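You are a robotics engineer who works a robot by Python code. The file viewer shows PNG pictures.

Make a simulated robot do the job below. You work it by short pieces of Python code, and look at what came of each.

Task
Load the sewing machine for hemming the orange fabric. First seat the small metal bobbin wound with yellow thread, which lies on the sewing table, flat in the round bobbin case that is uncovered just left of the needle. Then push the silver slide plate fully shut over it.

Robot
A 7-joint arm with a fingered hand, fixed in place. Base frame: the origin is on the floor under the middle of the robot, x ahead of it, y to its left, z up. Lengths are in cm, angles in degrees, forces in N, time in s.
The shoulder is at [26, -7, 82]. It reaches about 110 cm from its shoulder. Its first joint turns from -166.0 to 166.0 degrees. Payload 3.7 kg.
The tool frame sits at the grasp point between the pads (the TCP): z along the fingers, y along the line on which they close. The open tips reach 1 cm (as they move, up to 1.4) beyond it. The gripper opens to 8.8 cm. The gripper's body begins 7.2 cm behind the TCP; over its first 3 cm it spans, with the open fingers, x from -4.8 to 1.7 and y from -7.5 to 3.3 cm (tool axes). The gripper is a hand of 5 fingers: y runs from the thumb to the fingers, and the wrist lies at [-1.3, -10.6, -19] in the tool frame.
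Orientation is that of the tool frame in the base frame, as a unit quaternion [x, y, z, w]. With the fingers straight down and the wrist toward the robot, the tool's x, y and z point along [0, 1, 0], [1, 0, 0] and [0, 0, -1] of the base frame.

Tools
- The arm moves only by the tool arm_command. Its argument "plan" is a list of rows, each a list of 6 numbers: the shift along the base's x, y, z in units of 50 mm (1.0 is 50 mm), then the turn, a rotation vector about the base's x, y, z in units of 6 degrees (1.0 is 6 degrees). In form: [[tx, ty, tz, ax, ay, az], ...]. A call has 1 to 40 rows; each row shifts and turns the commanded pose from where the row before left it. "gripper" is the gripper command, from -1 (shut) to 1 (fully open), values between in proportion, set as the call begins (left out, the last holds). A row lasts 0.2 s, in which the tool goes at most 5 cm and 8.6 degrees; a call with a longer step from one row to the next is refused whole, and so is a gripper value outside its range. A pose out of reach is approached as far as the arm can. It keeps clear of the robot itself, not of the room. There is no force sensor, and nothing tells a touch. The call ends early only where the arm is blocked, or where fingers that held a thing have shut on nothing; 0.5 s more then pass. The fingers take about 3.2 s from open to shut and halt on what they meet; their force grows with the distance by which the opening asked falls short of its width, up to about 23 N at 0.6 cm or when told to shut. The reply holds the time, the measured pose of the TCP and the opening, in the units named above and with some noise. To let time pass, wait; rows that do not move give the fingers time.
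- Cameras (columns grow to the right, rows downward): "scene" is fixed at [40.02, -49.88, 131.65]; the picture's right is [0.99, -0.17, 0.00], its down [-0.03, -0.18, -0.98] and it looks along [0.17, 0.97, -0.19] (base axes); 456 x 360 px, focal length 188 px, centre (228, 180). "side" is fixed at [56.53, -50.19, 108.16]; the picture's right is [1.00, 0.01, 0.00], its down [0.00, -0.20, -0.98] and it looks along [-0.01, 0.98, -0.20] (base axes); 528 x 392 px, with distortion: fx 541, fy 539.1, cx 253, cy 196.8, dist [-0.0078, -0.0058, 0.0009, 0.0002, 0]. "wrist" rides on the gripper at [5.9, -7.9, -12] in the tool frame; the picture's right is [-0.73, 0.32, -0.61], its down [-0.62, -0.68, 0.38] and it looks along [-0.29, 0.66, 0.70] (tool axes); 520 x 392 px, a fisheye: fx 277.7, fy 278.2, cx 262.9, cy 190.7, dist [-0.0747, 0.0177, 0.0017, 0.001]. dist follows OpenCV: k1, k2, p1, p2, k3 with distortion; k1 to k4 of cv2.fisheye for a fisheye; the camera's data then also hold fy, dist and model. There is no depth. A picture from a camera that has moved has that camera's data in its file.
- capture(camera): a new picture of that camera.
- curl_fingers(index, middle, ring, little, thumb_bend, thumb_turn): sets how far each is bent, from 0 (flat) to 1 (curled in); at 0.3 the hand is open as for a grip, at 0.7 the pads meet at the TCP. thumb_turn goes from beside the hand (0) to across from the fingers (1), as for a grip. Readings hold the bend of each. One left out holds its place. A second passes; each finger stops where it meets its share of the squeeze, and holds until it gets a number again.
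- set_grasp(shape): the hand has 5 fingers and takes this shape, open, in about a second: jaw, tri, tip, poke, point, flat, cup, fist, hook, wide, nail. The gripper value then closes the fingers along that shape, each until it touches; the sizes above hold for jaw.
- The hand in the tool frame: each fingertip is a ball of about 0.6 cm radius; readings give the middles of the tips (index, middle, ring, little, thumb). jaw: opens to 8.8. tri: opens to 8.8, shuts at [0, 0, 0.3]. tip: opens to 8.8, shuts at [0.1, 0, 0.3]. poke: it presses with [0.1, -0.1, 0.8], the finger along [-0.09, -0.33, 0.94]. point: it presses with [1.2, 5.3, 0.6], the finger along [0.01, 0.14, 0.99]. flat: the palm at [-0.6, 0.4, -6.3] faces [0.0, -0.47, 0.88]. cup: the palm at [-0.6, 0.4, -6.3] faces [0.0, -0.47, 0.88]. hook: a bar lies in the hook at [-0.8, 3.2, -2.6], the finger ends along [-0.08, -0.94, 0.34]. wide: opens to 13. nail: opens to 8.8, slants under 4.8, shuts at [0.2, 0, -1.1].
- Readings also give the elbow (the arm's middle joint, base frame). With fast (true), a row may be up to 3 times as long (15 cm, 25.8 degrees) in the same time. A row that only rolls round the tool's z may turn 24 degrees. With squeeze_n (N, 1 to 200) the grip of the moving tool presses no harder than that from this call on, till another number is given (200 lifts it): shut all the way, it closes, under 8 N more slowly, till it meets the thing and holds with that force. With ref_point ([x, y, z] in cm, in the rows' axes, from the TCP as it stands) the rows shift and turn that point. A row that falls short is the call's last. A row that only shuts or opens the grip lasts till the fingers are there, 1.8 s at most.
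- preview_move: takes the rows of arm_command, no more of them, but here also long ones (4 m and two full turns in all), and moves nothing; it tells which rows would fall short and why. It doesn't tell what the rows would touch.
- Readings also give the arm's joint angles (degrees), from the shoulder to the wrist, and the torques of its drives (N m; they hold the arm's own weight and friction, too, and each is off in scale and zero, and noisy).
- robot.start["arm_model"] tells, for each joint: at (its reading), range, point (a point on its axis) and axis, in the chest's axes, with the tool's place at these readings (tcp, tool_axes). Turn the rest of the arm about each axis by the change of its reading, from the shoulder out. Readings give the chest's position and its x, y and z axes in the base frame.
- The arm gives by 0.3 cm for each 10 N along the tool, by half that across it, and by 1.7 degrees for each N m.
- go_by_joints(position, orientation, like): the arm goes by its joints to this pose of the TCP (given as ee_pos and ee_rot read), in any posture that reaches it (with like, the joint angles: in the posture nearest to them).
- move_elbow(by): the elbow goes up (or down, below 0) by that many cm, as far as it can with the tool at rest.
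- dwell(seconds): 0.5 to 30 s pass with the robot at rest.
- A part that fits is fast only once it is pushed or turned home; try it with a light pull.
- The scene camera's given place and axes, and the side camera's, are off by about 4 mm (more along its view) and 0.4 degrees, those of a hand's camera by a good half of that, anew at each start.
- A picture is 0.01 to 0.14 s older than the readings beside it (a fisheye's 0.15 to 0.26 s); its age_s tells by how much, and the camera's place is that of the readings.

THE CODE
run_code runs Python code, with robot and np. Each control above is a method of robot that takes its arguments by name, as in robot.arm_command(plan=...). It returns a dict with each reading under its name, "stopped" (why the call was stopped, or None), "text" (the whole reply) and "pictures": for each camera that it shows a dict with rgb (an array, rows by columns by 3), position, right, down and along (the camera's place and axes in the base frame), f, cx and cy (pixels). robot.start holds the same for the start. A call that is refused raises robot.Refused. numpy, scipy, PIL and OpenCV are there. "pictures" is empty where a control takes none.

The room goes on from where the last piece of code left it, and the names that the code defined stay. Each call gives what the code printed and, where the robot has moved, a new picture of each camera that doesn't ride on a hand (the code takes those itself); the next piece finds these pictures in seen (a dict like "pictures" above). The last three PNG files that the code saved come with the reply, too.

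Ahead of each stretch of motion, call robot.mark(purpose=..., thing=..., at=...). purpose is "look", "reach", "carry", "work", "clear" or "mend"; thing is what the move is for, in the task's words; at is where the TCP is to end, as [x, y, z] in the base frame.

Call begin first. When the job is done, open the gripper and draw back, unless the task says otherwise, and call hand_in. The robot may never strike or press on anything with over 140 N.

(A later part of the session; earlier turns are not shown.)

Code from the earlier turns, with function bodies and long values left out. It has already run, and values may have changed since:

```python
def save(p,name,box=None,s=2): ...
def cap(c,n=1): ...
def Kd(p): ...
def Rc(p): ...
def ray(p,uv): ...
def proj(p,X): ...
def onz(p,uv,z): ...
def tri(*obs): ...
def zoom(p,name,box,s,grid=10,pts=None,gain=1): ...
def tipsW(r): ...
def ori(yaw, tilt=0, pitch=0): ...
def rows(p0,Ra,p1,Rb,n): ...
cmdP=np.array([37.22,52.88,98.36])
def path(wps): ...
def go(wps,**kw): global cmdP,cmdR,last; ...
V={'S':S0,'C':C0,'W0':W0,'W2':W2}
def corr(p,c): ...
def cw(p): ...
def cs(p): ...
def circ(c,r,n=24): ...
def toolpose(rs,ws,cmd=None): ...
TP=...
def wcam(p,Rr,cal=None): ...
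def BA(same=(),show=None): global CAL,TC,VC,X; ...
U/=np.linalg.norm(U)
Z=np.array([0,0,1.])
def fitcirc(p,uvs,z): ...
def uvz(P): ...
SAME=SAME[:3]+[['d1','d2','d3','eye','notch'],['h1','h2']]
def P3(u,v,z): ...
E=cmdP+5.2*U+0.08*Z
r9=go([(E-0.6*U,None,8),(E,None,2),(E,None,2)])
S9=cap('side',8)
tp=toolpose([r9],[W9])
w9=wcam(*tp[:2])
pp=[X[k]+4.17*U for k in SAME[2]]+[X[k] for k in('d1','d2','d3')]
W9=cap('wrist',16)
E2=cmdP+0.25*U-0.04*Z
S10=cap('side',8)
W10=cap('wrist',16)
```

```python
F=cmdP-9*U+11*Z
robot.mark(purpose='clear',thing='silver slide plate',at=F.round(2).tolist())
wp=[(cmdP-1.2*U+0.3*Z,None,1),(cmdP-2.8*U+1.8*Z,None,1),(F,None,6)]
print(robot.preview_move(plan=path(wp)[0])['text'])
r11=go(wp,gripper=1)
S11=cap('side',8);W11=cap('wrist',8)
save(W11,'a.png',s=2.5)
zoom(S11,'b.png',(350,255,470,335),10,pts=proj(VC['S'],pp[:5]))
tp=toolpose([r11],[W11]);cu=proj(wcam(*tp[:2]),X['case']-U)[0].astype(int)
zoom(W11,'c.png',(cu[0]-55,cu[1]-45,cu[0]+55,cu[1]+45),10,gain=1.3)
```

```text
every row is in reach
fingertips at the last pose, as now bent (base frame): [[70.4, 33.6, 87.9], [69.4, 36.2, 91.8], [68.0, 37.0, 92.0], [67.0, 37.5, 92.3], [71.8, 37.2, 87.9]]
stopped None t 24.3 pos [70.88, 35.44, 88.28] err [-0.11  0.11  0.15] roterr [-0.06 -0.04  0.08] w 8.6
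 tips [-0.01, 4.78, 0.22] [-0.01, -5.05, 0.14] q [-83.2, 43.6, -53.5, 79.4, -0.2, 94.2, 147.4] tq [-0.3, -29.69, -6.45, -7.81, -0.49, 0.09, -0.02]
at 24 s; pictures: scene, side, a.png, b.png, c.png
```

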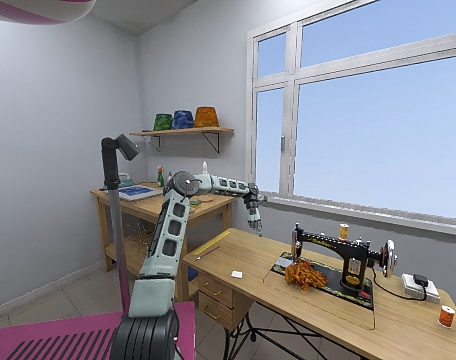

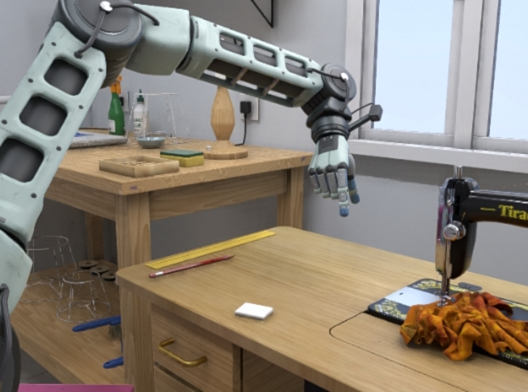

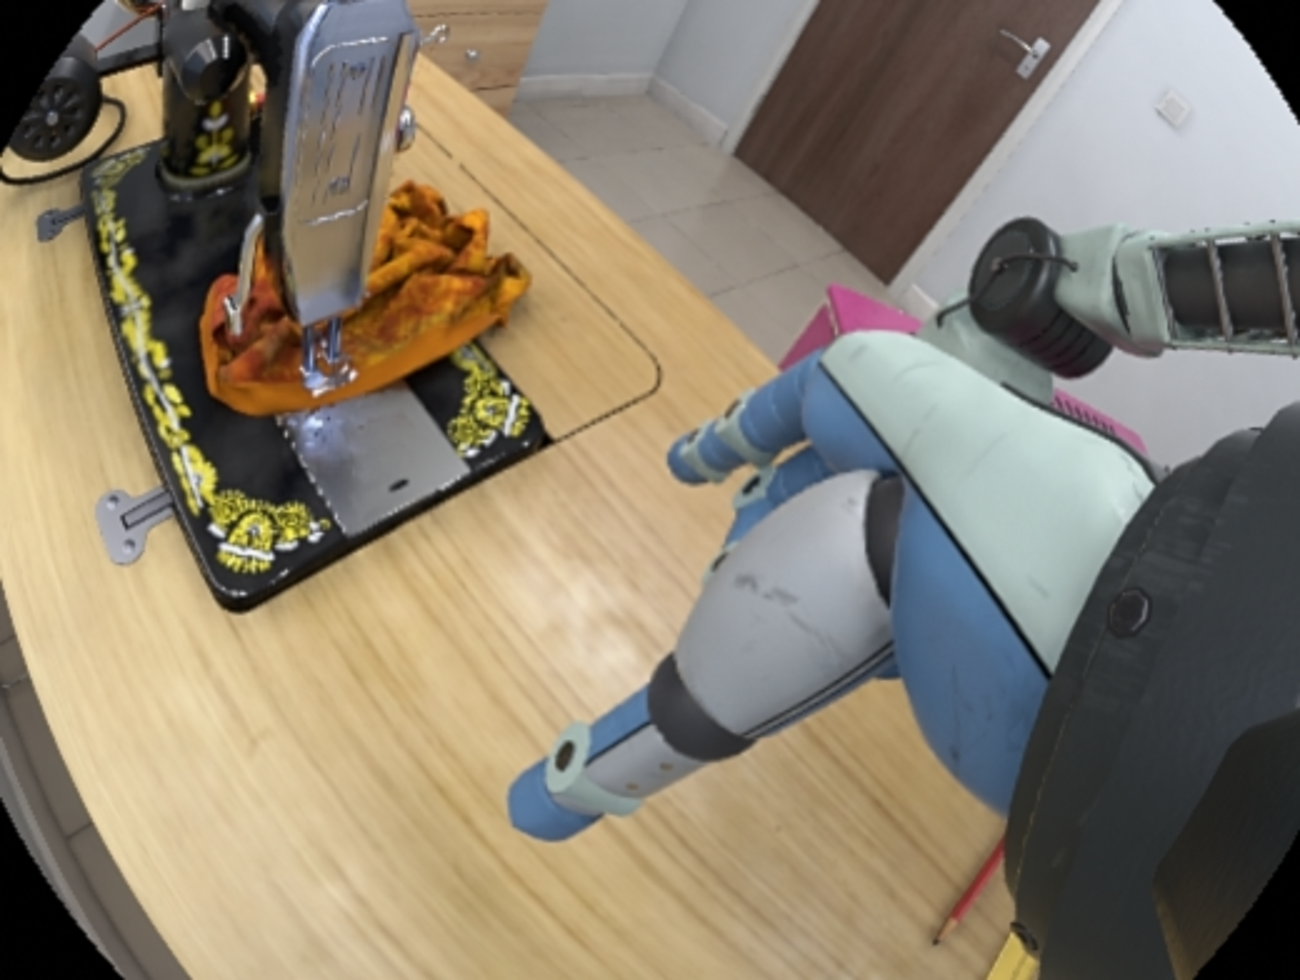

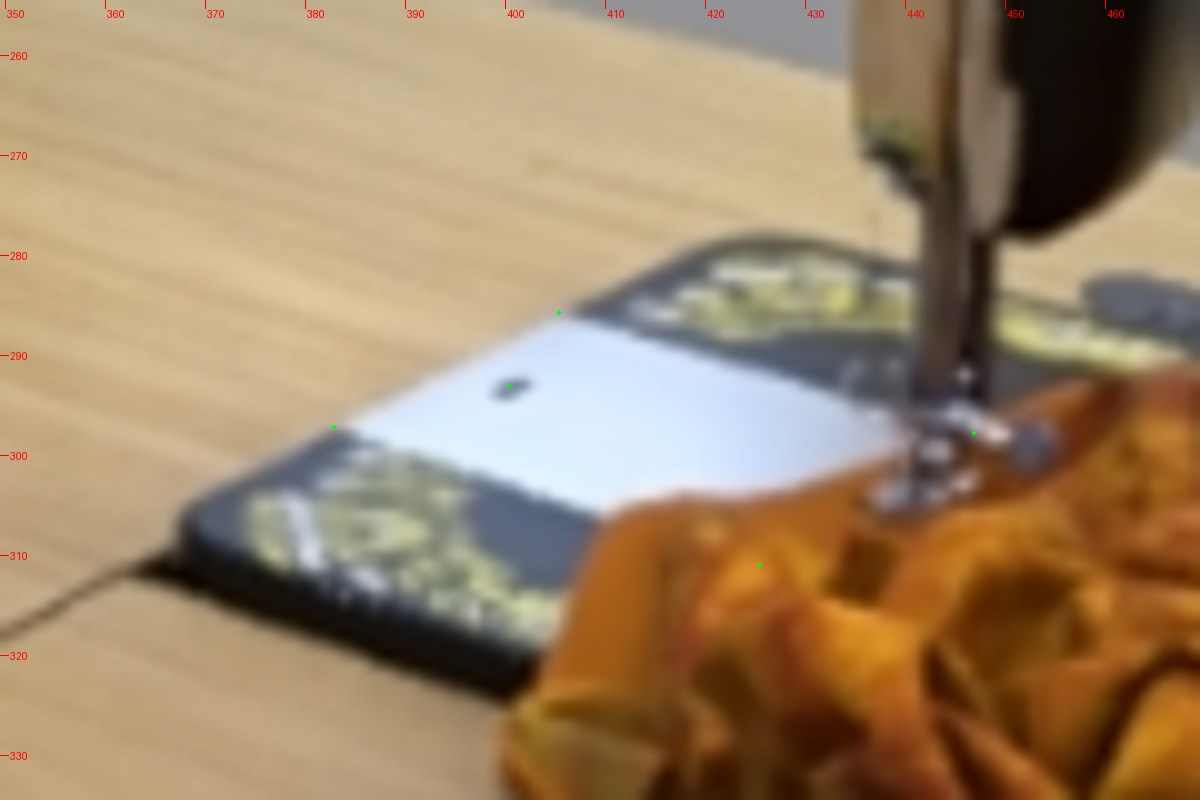

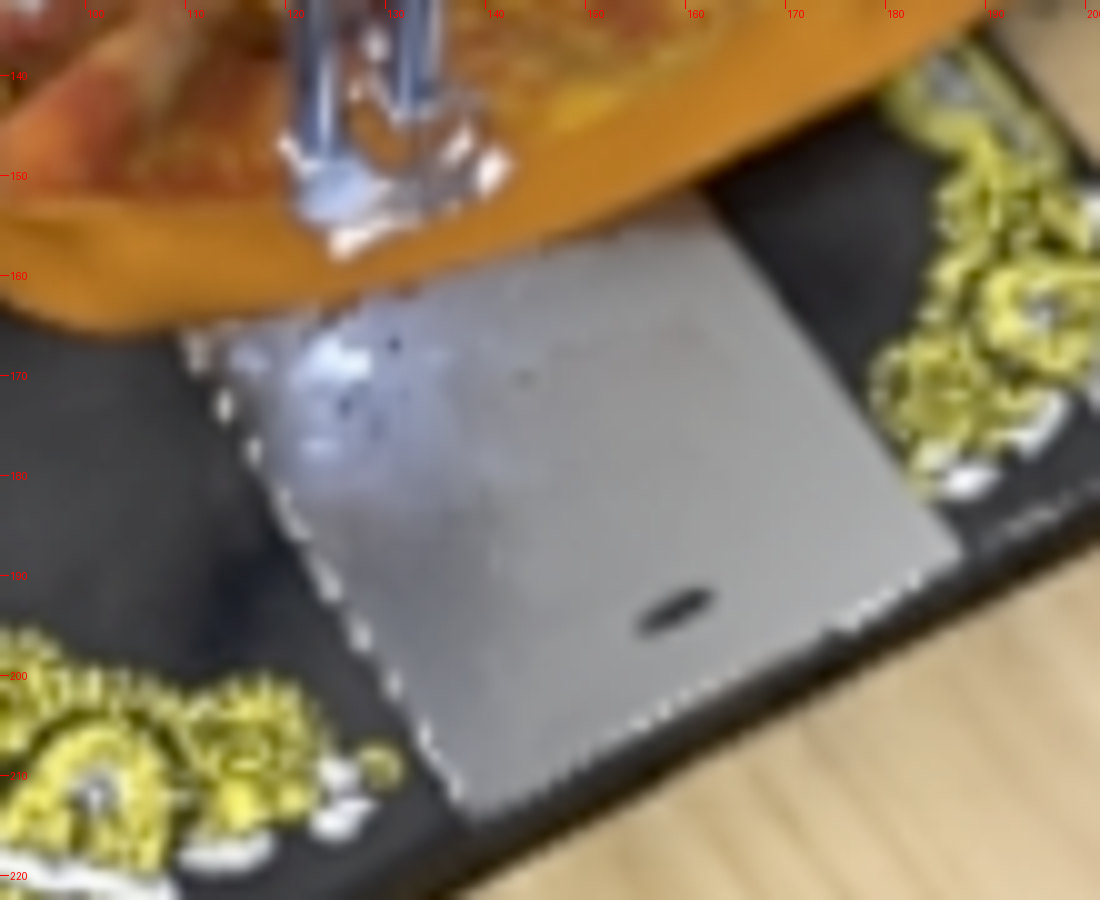

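Request:
hand_in()

```text
Handed in.
```

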